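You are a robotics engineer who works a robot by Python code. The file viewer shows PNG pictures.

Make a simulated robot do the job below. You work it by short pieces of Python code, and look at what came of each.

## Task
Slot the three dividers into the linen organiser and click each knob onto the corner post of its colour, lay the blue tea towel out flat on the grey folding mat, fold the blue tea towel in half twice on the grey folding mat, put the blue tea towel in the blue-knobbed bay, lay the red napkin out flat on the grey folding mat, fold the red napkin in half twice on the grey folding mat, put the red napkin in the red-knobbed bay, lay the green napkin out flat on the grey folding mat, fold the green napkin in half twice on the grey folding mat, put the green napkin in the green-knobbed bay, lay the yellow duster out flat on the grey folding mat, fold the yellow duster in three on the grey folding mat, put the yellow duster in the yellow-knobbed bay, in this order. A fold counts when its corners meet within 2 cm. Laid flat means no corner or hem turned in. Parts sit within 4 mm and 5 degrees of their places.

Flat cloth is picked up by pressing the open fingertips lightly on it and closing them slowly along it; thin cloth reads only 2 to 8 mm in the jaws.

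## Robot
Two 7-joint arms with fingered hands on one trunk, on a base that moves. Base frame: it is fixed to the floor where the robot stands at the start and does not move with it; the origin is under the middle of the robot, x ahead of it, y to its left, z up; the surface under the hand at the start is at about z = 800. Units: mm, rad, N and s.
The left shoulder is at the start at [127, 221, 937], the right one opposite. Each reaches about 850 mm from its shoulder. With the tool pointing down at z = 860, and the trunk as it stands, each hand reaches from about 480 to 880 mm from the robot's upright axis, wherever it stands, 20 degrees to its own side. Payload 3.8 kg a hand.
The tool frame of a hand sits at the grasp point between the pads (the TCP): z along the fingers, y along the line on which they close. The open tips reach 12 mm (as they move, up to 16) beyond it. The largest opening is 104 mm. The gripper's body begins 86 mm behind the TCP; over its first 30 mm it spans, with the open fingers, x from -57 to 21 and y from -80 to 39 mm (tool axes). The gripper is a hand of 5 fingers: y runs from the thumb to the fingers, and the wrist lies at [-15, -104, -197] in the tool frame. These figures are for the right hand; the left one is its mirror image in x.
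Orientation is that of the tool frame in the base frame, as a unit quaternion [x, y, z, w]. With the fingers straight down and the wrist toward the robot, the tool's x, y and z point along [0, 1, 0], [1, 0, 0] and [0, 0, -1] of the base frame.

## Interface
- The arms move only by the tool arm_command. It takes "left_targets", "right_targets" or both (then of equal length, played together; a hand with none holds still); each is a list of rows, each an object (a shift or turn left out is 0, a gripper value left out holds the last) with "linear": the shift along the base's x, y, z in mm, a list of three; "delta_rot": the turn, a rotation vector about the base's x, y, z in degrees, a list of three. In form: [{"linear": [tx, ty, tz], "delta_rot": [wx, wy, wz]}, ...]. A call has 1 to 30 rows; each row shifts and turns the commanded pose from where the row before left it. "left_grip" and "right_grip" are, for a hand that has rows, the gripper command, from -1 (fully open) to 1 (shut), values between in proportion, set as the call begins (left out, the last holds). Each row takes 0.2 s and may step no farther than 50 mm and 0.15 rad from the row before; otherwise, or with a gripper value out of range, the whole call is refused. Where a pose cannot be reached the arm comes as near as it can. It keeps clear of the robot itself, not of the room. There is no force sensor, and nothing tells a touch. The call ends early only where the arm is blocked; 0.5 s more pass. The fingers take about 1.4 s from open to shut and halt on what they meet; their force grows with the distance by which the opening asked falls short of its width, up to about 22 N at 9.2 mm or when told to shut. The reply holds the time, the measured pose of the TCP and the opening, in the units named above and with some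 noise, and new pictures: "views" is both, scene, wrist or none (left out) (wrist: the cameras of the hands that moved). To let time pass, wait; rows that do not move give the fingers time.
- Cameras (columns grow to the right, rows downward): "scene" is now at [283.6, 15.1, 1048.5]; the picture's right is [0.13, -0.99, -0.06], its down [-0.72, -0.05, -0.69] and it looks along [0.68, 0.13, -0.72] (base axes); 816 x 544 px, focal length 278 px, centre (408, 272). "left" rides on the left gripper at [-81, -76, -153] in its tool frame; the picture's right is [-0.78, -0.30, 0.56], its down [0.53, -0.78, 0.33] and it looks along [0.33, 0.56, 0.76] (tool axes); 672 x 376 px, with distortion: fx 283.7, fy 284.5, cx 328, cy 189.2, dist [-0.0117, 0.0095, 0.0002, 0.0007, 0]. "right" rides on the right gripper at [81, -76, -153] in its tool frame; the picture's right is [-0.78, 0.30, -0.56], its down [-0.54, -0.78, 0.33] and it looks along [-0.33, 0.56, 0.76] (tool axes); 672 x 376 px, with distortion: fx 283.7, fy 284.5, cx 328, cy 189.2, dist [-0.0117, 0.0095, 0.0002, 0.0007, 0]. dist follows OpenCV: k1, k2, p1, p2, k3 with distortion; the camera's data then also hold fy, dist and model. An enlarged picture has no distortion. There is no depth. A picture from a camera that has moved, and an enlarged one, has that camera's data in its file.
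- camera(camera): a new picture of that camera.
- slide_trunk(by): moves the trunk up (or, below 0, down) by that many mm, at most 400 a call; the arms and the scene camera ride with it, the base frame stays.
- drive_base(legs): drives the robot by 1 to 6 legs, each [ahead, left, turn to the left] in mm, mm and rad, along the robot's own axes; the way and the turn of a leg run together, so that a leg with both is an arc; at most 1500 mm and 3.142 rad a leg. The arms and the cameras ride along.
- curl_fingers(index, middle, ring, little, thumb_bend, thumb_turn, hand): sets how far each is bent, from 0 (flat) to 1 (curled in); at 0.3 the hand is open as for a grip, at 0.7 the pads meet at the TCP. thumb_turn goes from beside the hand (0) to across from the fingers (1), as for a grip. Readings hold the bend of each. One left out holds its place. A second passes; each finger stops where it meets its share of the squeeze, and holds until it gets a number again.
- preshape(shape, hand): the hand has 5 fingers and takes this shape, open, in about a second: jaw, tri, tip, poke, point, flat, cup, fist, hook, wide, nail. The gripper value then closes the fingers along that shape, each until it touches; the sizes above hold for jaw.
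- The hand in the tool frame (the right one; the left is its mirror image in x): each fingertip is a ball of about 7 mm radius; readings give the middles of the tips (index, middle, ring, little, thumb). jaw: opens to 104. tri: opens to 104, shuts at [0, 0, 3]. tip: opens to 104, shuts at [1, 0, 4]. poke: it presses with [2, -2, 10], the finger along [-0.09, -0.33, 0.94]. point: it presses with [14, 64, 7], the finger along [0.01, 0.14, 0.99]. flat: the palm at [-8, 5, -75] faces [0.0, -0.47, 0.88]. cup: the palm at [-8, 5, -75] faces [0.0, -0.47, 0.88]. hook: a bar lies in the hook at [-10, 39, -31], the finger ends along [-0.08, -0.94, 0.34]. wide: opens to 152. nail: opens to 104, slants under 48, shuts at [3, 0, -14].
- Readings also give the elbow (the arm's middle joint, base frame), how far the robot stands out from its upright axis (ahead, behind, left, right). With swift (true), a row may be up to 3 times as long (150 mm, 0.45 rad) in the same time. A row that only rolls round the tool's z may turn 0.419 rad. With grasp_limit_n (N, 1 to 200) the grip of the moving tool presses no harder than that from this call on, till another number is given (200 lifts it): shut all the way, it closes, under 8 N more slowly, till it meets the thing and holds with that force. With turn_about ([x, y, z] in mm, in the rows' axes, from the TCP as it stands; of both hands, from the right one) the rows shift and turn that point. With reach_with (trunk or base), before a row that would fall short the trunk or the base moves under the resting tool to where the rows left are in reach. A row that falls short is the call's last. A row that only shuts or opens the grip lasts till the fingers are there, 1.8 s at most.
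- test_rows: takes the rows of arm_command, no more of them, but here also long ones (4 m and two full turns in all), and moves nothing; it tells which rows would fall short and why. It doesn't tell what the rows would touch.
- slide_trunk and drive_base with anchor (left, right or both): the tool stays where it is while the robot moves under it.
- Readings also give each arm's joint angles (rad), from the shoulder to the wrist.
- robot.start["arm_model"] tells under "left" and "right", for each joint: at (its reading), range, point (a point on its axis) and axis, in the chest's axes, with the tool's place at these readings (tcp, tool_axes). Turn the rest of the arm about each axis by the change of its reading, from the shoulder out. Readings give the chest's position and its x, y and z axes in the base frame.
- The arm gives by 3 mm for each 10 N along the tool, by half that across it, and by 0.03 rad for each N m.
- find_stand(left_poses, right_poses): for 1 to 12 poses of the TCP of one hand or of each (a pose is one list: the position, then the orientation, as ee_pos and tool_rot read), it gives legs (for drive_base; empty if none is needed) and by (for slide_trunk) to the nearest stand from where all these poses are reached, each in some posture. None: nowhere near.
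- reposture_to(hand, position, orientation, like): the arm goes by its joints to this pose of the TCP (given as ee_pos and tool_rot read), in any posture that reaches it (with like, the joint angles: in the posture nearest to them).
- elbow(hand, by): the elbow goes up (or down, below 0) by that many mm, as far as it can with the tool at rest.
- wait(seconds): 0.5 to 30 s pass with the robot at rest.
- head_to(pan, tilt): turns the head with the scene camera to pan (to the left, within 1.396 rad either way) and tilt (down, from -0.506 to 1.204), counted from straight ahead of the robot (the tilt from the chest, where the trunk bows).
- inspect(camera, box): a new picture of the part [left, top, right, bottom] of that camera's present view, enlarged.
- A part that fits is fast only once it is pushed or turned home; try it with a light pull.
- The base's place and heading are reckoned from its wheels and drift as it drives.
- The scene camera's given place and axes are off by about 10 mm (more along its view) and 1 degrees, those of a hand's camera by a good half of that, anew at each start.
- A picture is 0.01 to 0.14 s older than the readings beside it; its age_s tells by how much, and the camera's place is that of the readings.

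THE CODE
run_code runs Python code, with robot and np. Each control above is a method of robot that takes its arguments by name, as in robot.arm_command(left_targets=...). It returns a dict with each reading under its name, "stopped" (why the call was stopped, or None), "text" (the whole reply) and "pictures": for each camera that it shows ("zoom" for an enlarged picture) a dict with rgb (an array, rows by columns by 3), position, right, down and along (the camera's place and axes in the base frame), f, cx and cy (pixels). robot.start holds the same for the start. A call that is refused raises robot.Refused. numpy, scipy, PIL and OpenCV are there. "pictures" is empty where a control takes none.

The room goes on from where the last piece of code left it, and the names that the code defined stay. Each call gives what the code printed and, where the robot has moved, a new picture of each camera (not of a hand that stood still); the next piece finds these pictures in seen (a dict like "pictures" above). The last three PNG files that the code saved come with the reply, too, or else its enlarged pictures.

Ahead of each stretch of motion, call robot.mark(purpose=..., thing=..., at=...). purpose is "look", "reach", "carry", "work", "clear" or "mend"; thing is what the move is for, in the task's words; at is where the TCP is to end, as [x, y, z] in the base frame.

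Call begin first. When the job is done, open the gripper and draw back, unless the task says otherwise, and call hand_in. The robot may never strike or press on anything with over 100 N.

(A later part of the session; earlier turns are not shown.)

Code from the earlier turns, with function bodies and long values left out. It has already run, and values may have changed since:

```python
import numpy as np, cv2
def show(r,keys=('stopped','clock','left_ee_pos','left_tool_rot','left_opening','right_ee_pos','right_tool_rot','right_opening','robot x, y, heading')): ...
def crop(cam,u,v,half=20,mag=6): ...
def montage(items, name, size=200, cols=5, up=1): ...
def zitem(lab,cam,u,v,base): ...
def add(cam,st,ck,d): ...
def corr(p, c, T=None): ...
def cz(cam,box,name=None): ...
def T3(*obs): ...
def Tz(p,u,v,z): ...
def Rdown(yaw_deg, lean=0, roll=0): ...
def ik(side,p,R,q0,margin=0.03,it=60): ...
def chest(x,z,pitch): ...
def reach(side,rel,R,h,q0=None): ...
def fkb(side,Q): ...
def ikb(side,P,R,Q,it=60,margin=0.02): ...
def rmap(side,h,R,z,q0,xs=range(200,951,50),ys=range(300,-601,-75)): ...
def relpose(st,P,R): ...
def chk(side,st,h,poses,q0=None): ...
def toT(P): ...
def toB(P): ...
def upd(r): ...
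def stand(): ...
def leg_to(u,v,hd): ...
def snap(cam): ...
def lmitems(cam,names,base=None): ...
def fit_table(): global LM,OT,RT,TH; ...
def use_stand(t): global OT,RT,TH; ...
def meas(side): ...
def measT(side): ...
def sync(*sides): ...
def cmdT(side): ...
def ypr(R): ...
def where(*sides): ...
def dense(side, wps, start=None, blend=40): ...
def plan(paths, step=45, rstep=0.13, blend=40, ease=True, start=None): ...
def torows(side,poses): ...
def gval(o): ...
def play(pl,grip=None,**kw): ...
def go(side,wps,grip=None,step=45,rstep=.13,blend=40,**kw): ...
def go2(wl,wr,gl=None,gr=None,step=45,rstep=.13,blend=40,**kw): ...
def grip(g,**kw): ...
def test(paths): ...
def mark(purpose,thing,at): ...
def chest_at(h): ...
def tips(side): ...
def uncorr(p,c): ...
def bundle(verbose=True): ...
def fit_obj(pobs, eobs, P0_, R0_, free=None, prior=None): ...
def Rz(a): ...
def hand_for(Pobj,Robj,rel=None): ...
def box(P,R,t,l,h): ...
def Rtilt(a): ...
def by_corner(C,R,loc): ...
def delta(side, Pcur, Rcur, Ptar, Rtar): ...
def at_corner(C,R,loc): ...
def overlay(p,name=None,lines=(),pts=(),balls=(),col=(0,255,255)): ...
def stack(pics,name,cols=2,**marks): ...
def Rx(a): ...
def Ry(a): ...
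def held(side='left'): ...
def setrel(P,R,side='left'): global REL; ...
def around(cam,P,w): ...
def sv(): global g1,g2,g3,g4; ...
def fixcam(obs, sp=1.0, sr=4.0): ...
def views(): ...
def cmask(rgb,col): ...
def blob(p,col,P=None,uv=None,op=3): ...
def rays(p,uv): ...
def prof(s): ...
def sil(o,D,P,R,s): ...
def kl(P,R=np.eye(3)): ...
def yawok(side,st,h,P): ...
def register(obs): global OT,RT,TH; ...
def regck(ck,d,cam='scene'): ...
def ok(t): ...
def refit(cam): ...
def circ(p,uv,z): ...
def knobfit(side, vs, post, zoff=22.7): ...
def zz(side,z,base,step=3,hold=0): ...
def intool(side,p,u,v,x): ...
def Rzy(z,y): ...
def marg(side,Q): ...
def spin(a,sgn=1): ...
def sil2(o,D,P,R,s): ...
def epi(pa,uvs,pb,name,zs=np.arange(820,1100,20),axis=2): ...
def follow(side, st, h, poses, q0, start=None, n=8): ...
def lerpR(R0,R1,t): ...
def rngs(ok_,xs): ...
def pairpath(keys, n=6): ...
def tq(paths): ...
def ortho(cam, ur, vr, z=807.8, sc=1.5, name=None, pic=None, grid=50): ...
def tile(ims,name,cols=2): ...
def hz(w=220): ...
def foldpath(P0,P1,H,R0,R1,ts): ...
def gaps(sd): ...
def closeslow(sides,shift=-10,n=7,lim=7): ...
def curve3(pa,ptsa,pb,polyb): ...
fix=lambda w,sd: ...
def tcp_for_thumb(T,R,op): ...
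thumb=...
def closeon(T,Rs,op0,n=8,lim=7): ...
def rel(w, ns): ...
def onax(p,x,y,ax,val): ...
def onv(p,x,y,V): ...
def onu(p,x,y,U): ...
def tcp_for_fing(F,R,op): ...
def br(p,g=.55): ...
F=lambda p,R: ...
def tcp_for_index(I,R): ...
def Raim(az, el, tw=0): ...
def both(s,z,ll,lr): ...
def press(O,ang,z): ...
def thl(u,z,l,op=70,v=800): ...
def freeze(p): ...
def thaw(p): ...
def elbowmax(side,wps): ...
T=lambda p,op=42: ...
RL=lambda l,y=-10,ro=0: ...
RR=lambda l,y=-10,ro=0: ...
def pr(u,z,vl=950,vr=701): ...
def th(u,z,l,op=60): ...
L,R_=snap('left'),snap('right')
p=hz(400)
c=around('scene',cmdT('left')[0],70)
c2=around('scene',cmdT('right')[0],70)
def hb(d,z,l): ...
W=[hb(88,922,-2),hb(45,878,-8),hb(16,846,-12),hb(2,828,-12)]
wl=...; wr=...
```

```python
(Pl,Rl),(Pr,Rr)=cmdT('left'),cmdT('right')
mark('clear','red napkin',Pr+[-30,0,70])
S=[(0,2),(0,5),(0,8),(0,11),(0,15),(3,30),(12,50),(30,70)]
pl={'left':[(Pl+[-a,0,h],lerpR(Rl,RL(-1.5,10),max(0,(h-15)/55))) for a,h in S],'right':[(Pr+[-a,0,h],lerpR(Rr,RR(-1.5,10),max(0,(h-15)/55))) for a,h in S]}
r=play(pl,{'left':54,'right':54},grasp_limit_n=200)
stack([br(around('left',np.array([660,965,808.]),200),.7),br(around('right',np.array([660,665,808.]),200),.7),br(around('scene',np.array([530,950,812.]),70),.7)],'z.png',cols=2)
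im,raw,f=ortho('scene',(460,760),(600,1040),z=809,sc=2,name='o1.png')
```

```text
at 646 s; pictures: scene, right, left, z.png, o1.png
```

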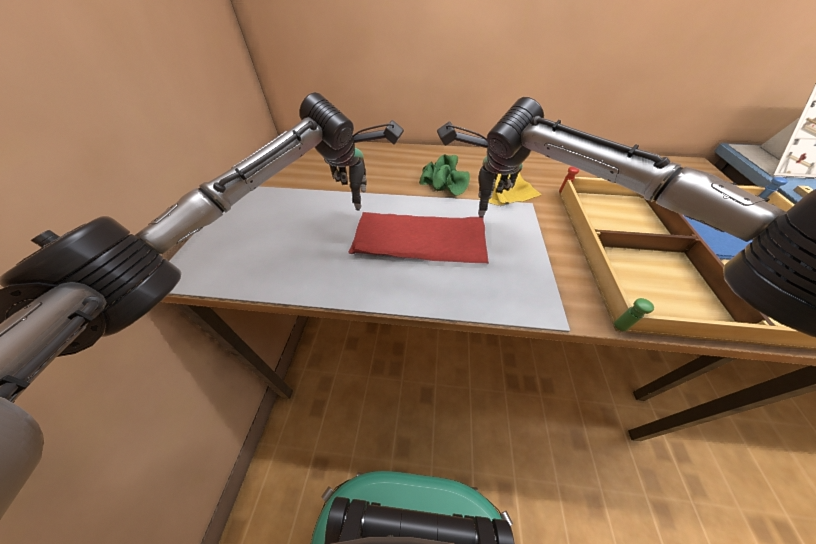

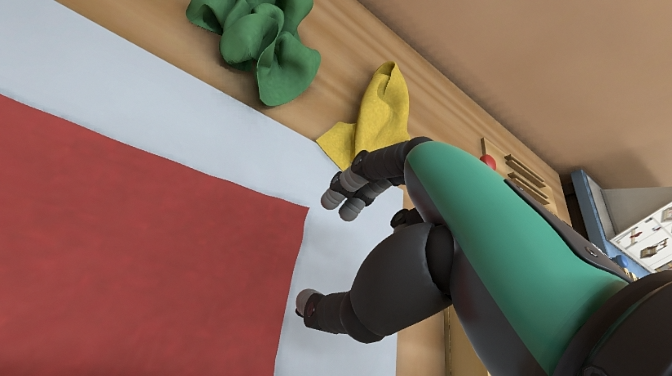

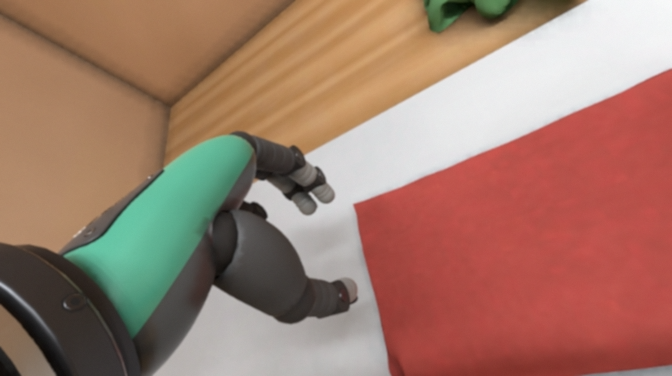

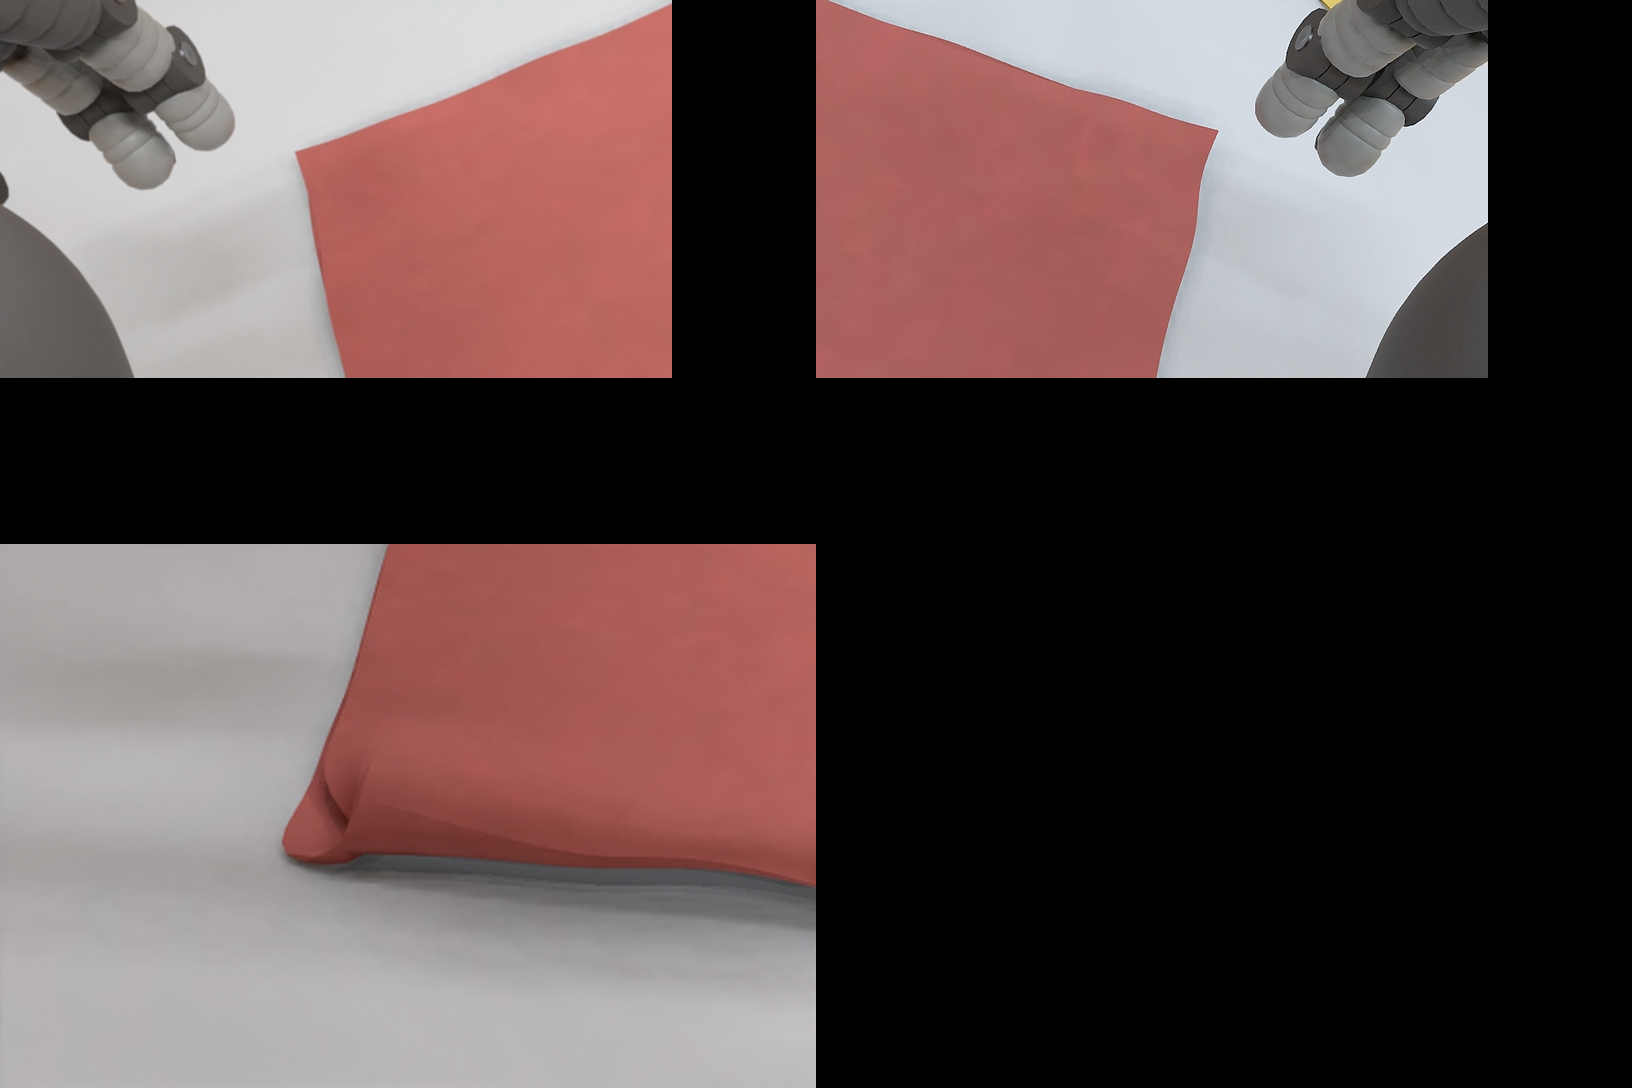

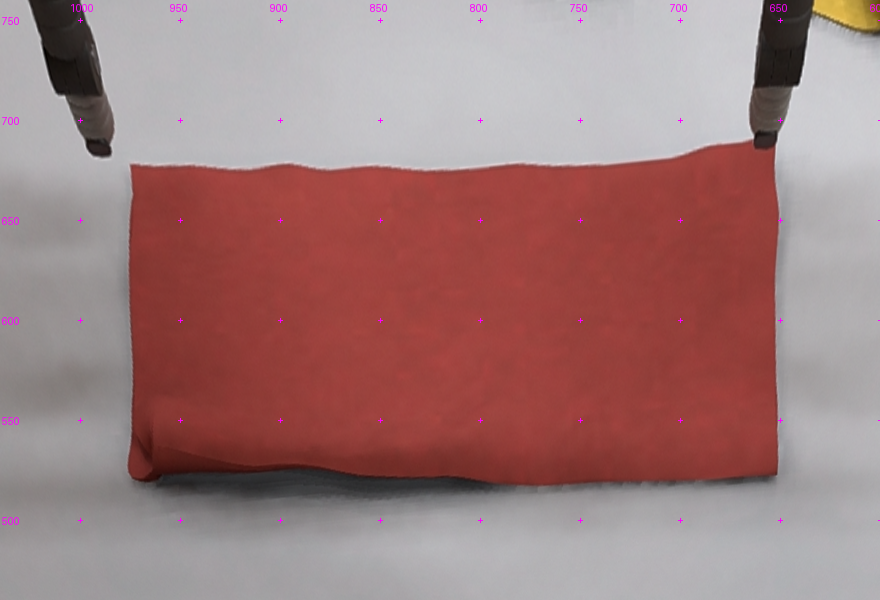

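```python
def swing(t,z,PL0=(599,898),PL1=(595,770),D=184,yl=5,yr=55,a1=-90):
    PL=np.array(PL0,float)*(1-t)+np.array(PL1,float)*t;a=np.radians(a1*t);d=np.array([np.sin(a),-np.cos(a)])
    return (np.array([*PL,z]),Rdown(yl+a1*t,-1.5)),(np.array([*(PL+D*d),z]),Rdown(yr+a1*t,-1.5))
A=swing(0,850);B=swing(0,817.3)
W=[swing(t,817.3) for t in np.linspace(0,1,9)[1:]]
wl=[a for a,b in W];wr=[b for a,b in W]
print(tq({'left':[A[0],B[0]]+wl,'right':[A[1],B[1]]+wr}),elbowmax('left',[A[0],B[0]]+wl).max())
mark('reach','red napkin',B[1][0])
r=go2([A[0],B[0]],[A[1],B[1]],gl=66,gr=66,step=30,blend=20)
print(measT('left')[0],measT('right')[0])
mark('work','red napkin',wr[-1][0])
r=go2(wl[:4],wr[:4],step=20,rstep=.12,blend=5)
print(measT('left')[0],measT('right')[0])
im,raw,f=ortho('scene',(330,760),(580,1020),z=809,sc=2,name='o1.png')
```

```text
left hand would fall short: row 10 (row 10: the arm is stretched; short by 17.0 mm and 0.209 rad; the last pose is in reach with the trunk moved by -150.0 mm; with reach_ 337.0
[599.67 899.21 819.8 ] [598.16 713.54 820.2 ]
[597.79 835.01 820.3 ] [466.34 701.92 818.9 ]
at 651 s; pictures: scene, right, left, o1.png
```

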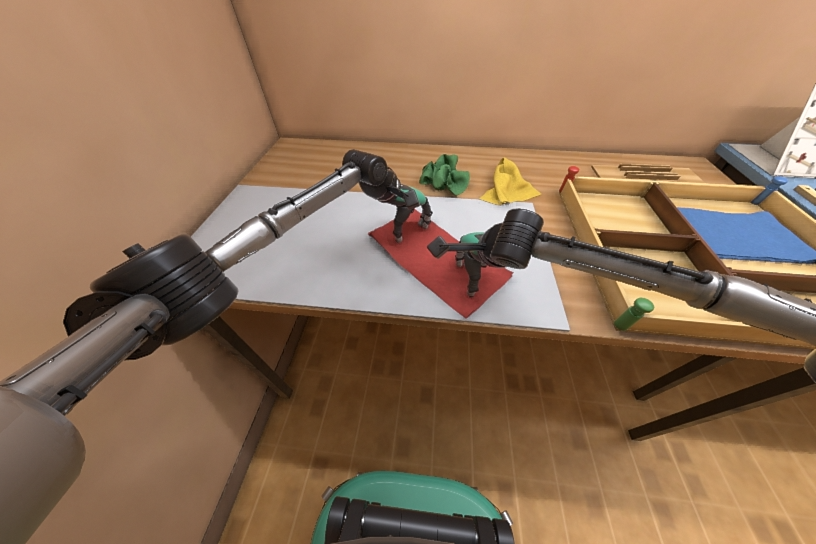

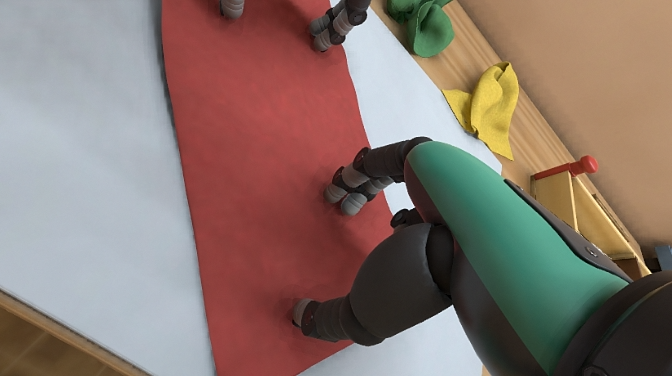

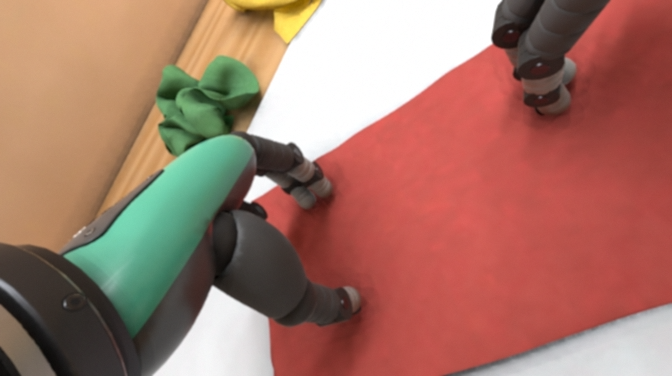

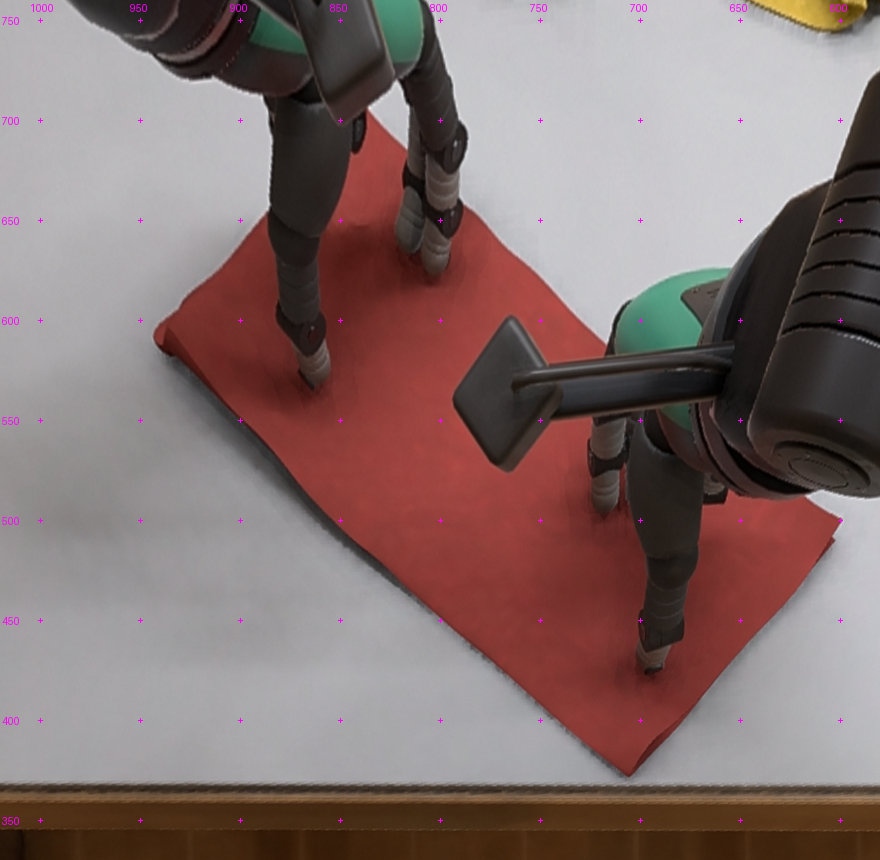

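```python
for v1 in (800,820,835):
    W=[]
    for t in np.linspace(0,1,5)[1:]:
        a=-45-45*t;PL=np.array([597+(593-597)*t,834+(v1-834)*t]);d=np.array([np.sin(np.radians(a)),-np.cos(np.radians(a))])
        W.append(((np.array([*PL,817.5]),Rdown(-40-40*t,-1.5)),(np.array([*(PL+184*d),817.5]),Rdown(55+a,-1.5))))
    wl=[a for a,b in W];wr=[b for a,b in W];t_=tq({'left':wl,'right':wr});print(v1,t_)
    if t_.startswith('every'): break
if t_.startswith('every'):
    r=go2(wl,wr,step=20,rstep=.12,blend=5)
    print(measT('left')[0],measT('right')[0])
    im,raw,f=ortho('scene',(310,740),(600,1040),z=809,sc=2,name='o1.png')
```

```text
800 left hand would fall short: row 4 (row 4: the arm is stretched; short by 3.0 mm and 0.07 rad; the last pose is in reach with the trunk moved by -100.0 mm; with reach_with
820 every row is in reach
[595.22 822.29 820.4 ] [410.44 819.89 819.9 ]
at 654 s; pictures: scene, right, left, o1.png
```

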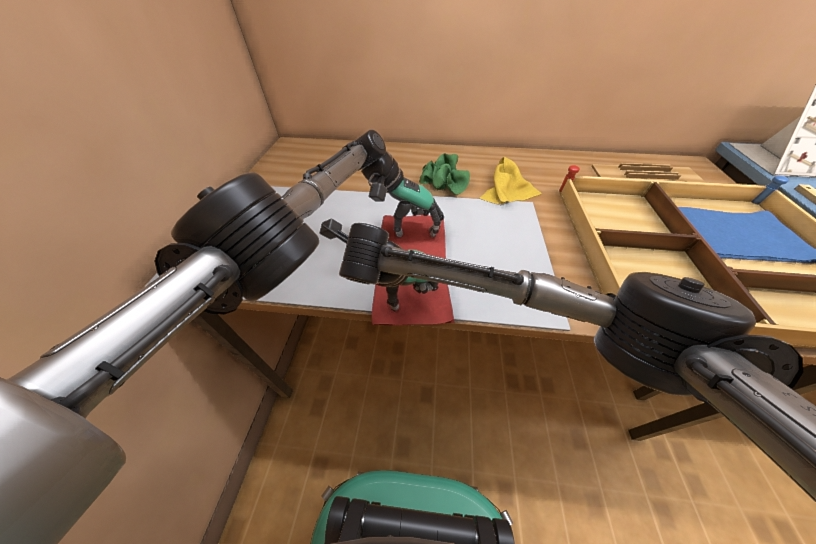

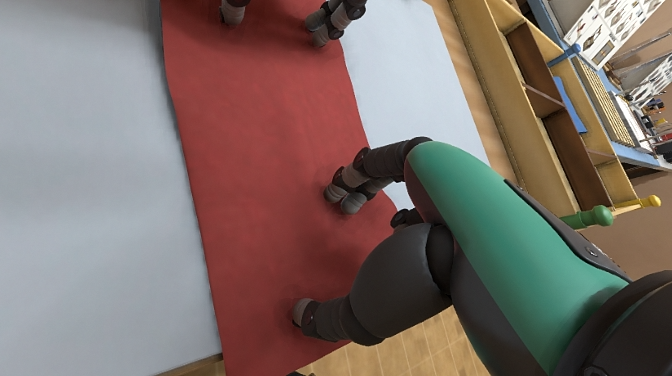

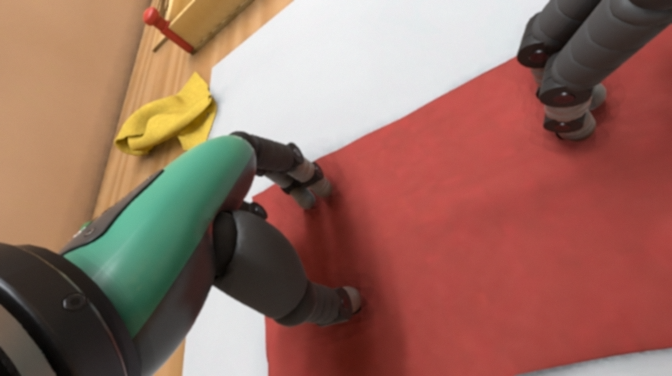

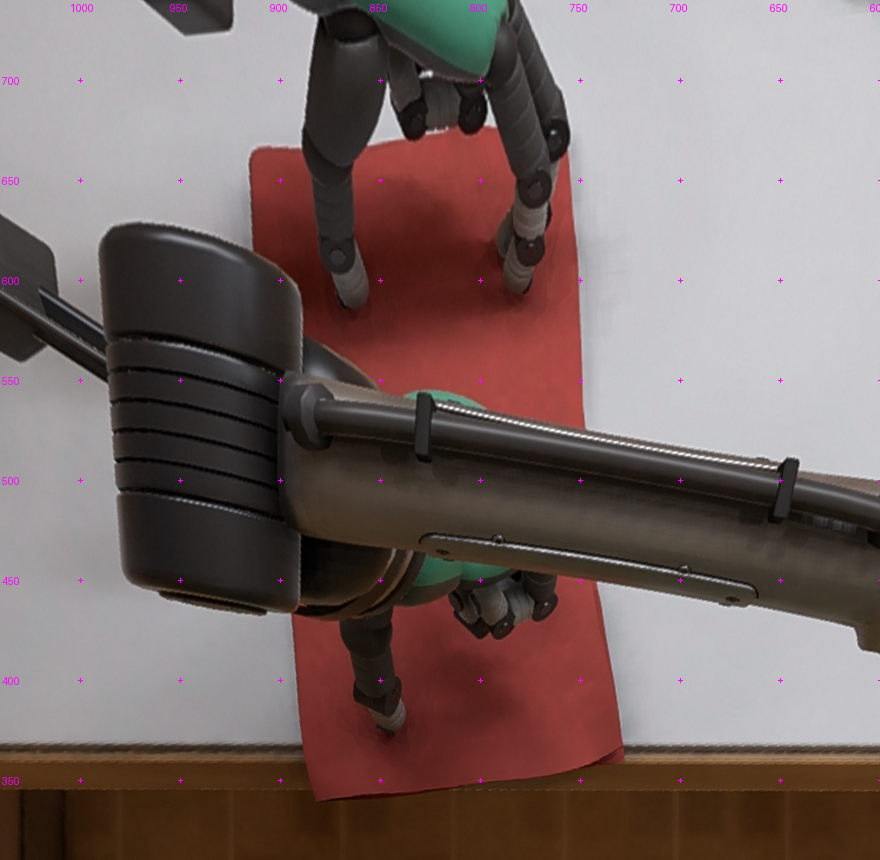

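```python
(Pl,Rl),(Pr,Rr)=cmdT('left'),cmdT('right')
wl=[(Pl+[-4,0,0],Rdown(-81,-1.5))];wr=[(Pr+[-3.5,17,0],Rdown(-42,-1.5))]
print(tq({'left':wl,'right':wr}))
r=go2(wl,wr,step=10)
(Pl,Rl),(Pr,Rr)=cmdT('left'),cmdT('right')
RL2=lambda l,ro=18,y=-8:Rdown(y,l,-ro);RR2=lambda l,ro=18,y=-8:Rdown(-y,l,ro)
wl=[(Pl+[-2,0,25],Rl),(np.array([540,890,890.]),Rdown(-50,5,-5)),(np.array([380,885,850.]),RL2(20))]
wr=[(Pr+[0,0,25],Rr),(np.array([390,775,870.]),Rdown(-10,8,8)),(np.array([380,765,850.]),RR2(20))]
print(tq({'left':wl,'right':wr}),elbowmax('left',wl).max())
mark('reach','red napkin',[370,770,822])
r=go2(wl,wr,step=32,blend=20)
im,raw,f=ortho('scene',(310,740),(600,1040),z=809,sc=2,name='o1.png')
stack([br(snap(s),.7) for s in ('left','right')],'z.png',cols=2)
```

```text
every row is in reach
every row is in reach 470.0
at 659 s; pictures: scene, right, left, o1.png, z.png
```

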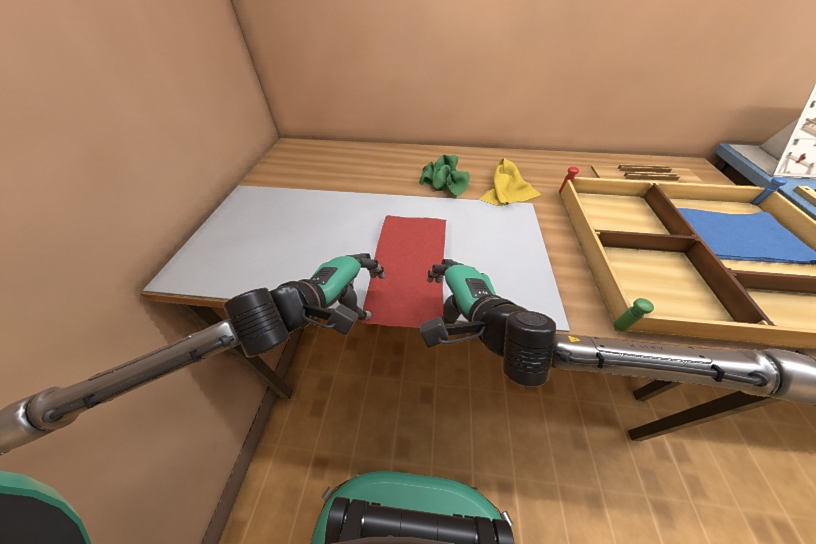

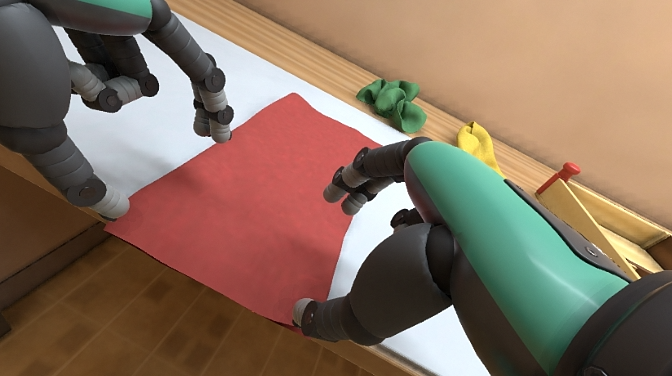

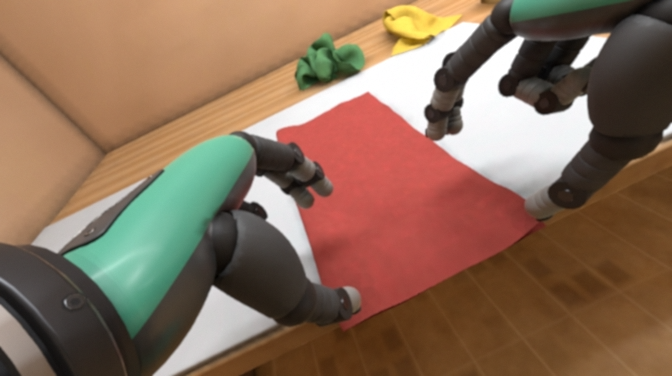

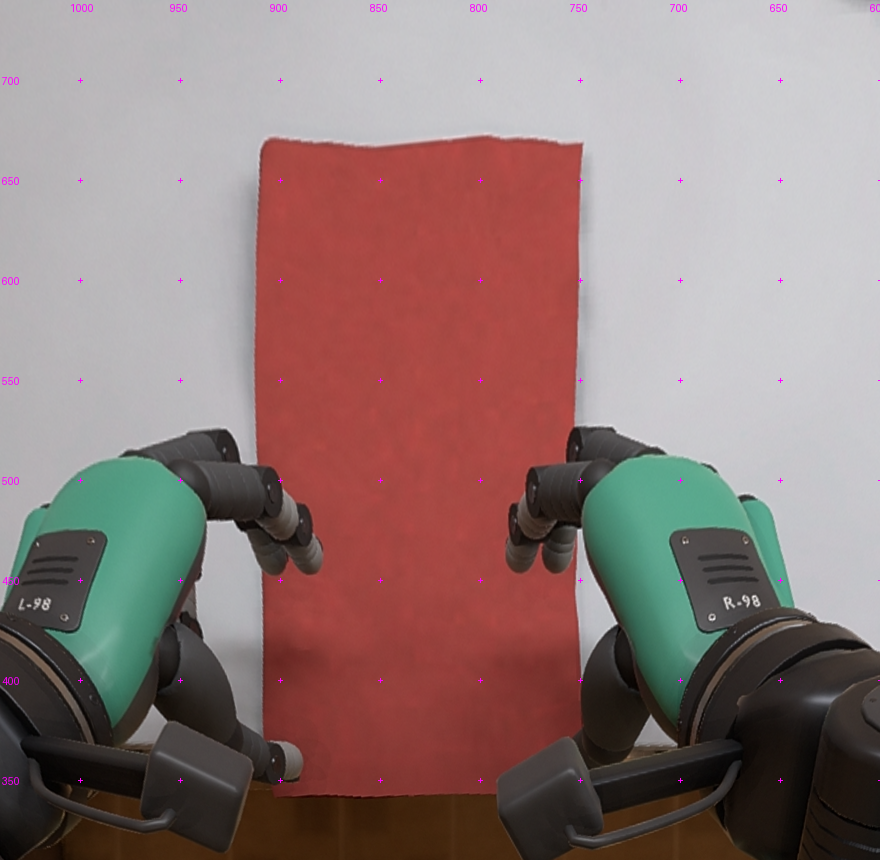

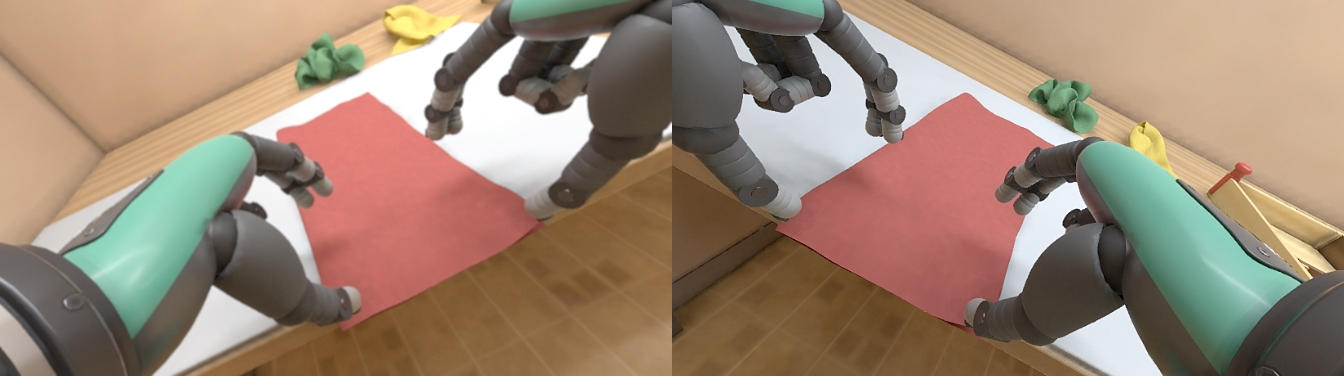

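```python
vl,vr=884,771
def th(u,z,l,op=66): return (tcp_for_thumb([u,vl,z],RL2(l),op),RL2(l)),(tcp_for_thumb([u,vr,z],RR2(l),op),RR2(l))
Wp=[th(318,812,28),th(320,778,42),th(351,775,42)];Wq=[th(351.5,798,38),th(353,812,32),th(360,820,28)]
wl=[a for a,b in Wp+Wq];wr=[b for a,b in Wp+Wq]
print(tq({'left':wl,'right':wr}))
r=go2(wl[:3],wr[:3],step=24,blend=8)
p0=hz(260)
r=go2(wl[3:],wr[3:],step=12,blend=4)
p1=hz(260)
stack([br(q,.7) for q in p0+p1],'z.png',cols=2)
```

```text
every row is in reach
at 662 s; pictures: scene, right, left, z.png
```

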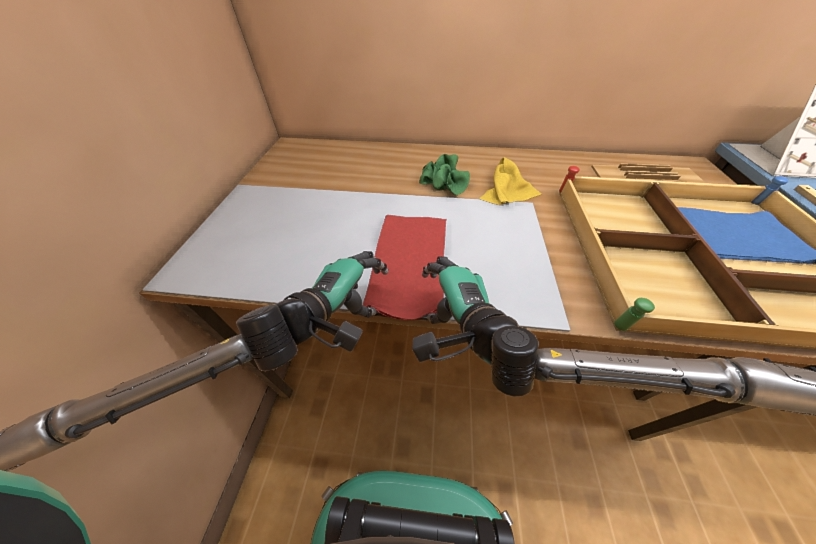

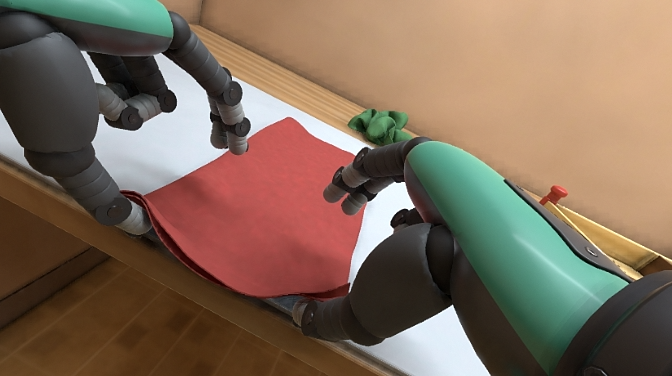

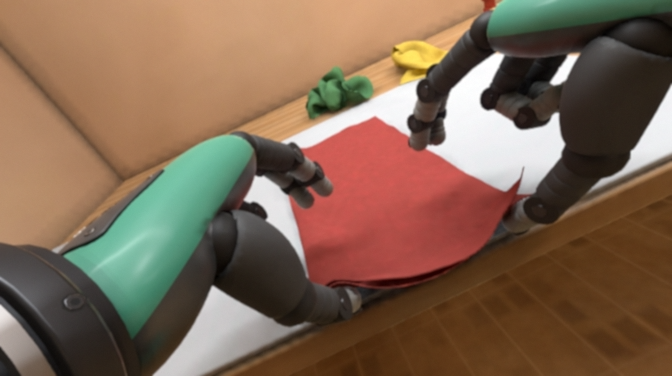

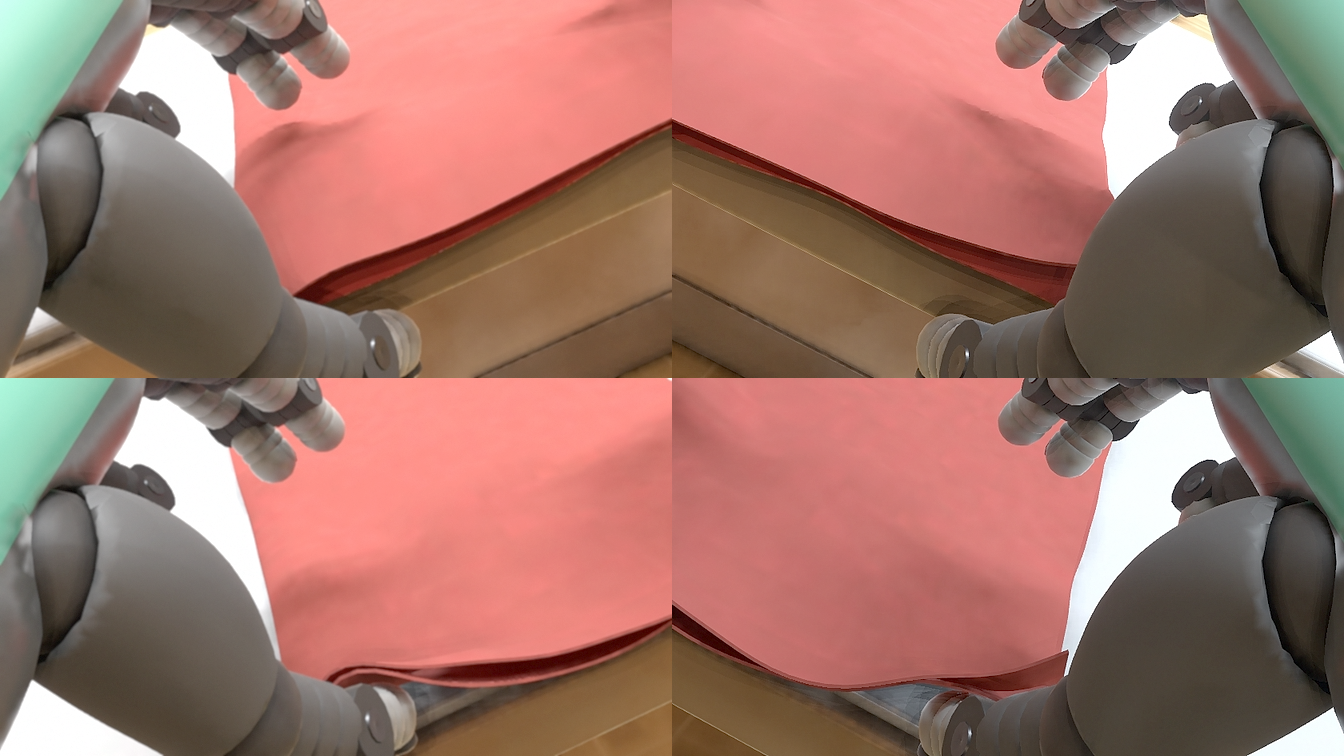

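```python
import inspect as _i
print(stand())
print(measT('left'), measT('right'))
```

```text
[-72.12 769.21   0.22]
(array([394.8 , 882.88, 841.3 ]), array([[ 0.23,  0.89,  0.4 ],
       [ 0.93, -0.08, -0.37],
       [-0.29,  0.46, -0.84]])) (array([393.92, 775.67, 843.6 ]), array([[-0.28,  0.87,  0.4 ],
       [ 0.92,  0.12,  0.37],
       [ 0.27,  0.47, -0.84]]))
at 662 s; pictures: none, as the robot has not moved
```

```python
stack(hz(220),'h.png')
ortho('scene',(300,780),(650,1000),name='o.png',sc=1.6)
print(toT(tips('left')),toT(tips('right')))
```

```text
[[429.14 869.14 858.58]
 [434.1  886.44 854.14]
 [371.29 927.29 878.24]
 [371.37 939.88 879.59]
 [359.57 885.3  820.54]] [[427.71 791.06 861.62]
 [432.33 774.5  856.97]
 [372.32 731.45 879.57]
 [373.49 719.1  881.7 ]
 [359.81 772.07 821.82]]
at 662 s; pictures: h.png, o.png
```

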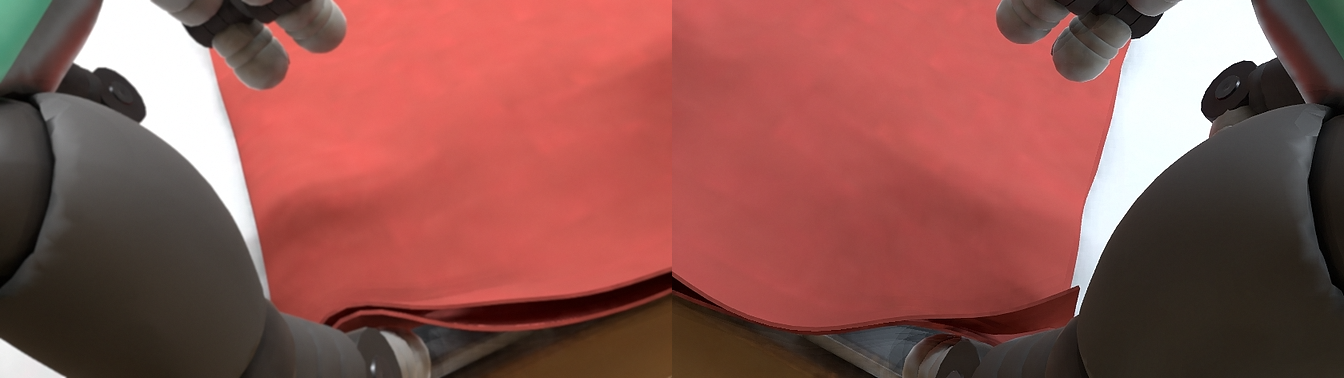

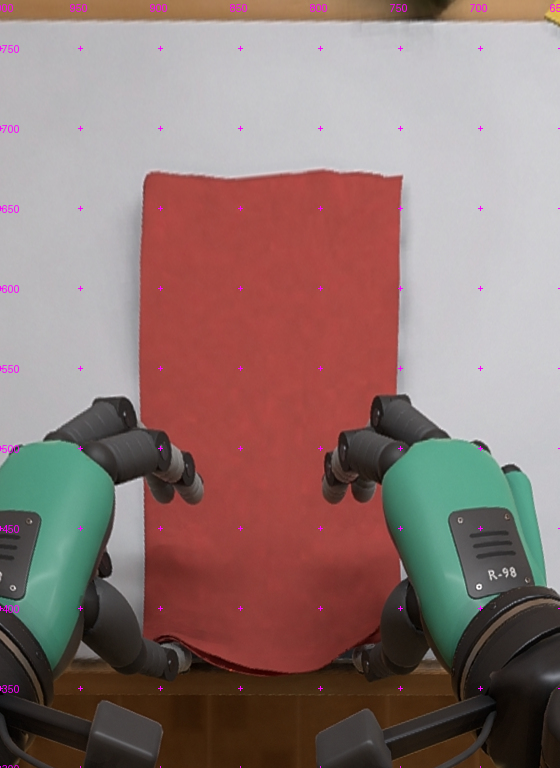

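```python
mark('reach','red napkin',[372,884,826])
r=closeon({'left':[366,884,822],'right':[366,771,822]},{'left':RL2(27),'right':RR2(27)},66,n=8,lim=12)
r=play({s:[cmdT(s)]*3 for s in ('left','right')})
print(gaps('left'),gaps('right'),toT(thumb('left')) if False else '',cmdT('left')[0],cmdT('right')[0])
stack(hz(200),'h.png')
```

```text
[14.6 17.1] [14.2 15.2]  [371.58 884.06 827.69] [371.58 770.94 827.69]
at 665 s; pictures: scene, right, left, h.png
```

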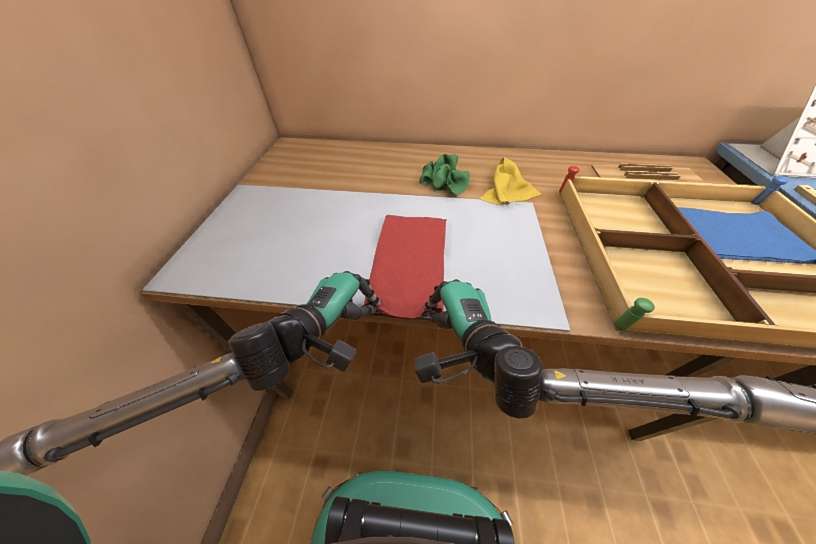

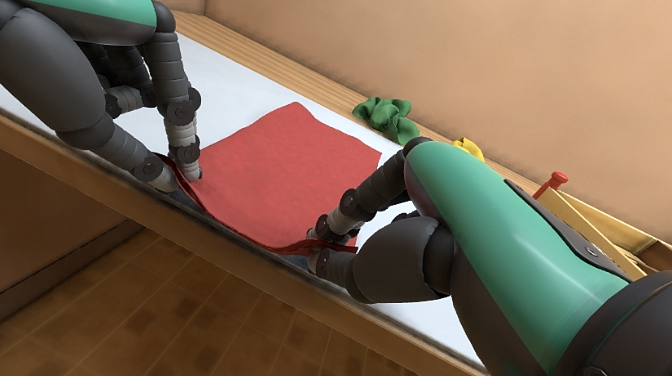

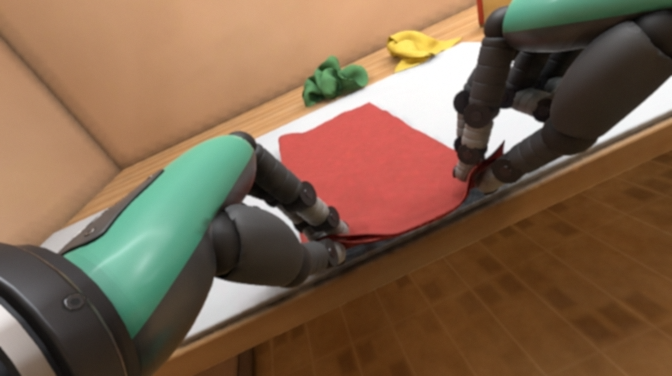

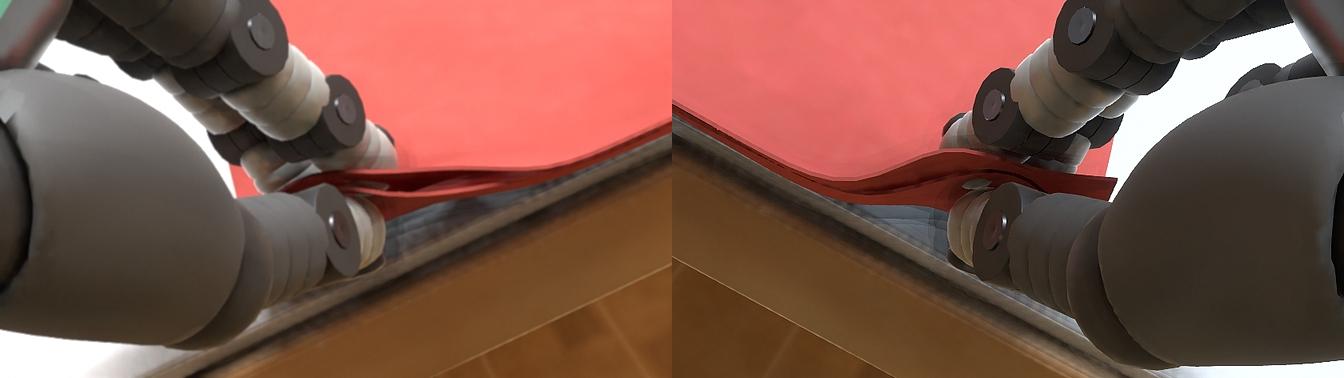

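```python
vl,vr=884.5,771
def pr(u,z,l,ro=18,y=-8,dv=0,du=0): return ((np.array([u+du,vl+dv,z],float),RL2(l,ro,y)),(np.array([u-du,vr+dv,z],float),RR2(l,ro,y)))
K=[pr(400,858,25),pr(455,910,18),pr(512,950,8),pr(548,936,2)]
wl=[k[0] for k in K];wr=[k[1] for k in K]
print(tq({'left':wl,'right':wr}))
mark('work','red napkin',[548,884,936])
r=go2(wl,wr,step=22)
print(gaps('left'),gaps('right'))
stack(hz(260),'h.png')
ortho('scene',(400,780),(650,1000),name='o.png',sc=1.6)
```

```text
every row is in reach
[14.6 17.1] [13.3 15.8]
at 668 s; pictures: scene, right, left, h.png, o.png
```

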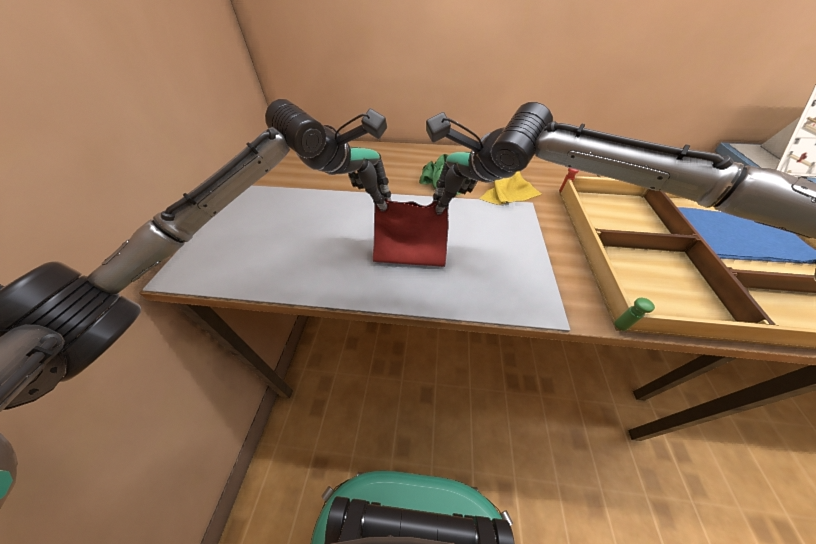

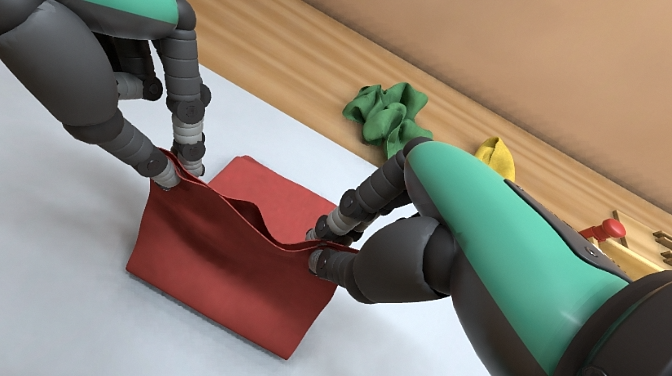

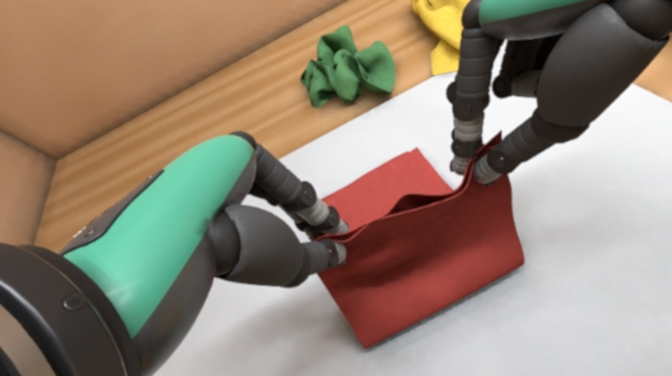

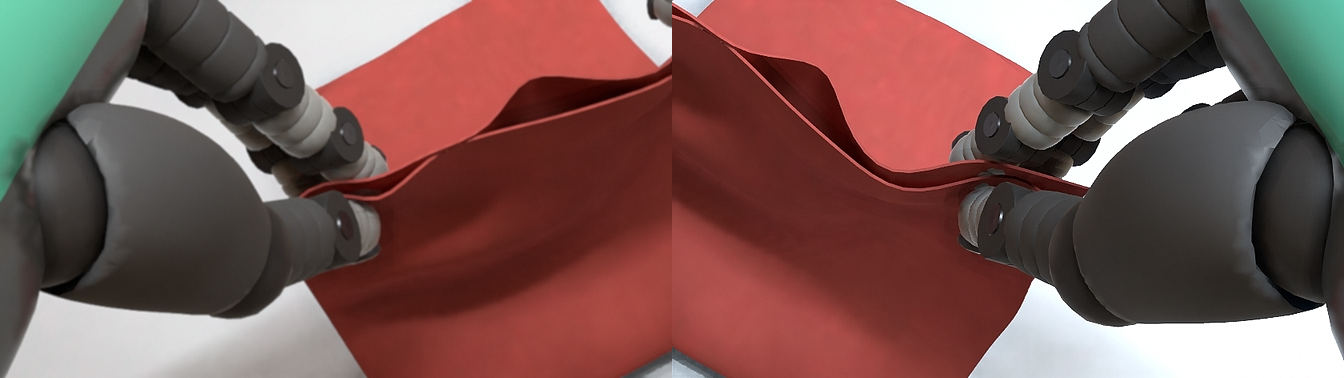

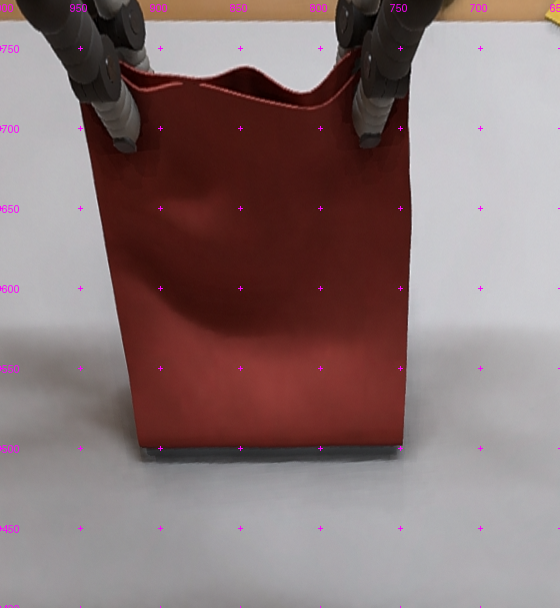

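```python
pL=snap('left');pR=snap('right');pS=snap('scene')
print(Tz(pR,243,155,809),Tz(pL,416,148,809))
a=around('right',[670,909,809],60);b=around('left',[670,749,809],60)
c=around('right',[548,900,945],70);d=around('left',[548,755,945],70)
stack([a,b,c,d],'h.png')
e=around('scene',[548,890,940],40);f=around('scene',[548,762,940],40)
stack([e,f],'s.png')
print(measT('left')[0],measT('right')[0])
```

```text
[665.33 905.26 809.  ] [667.52 750.64 809.  ]
[547.8  885.53 936.2 ] [547.46 772.84 938.2 ]
at 668 s; pictures: h.png, s.png
```

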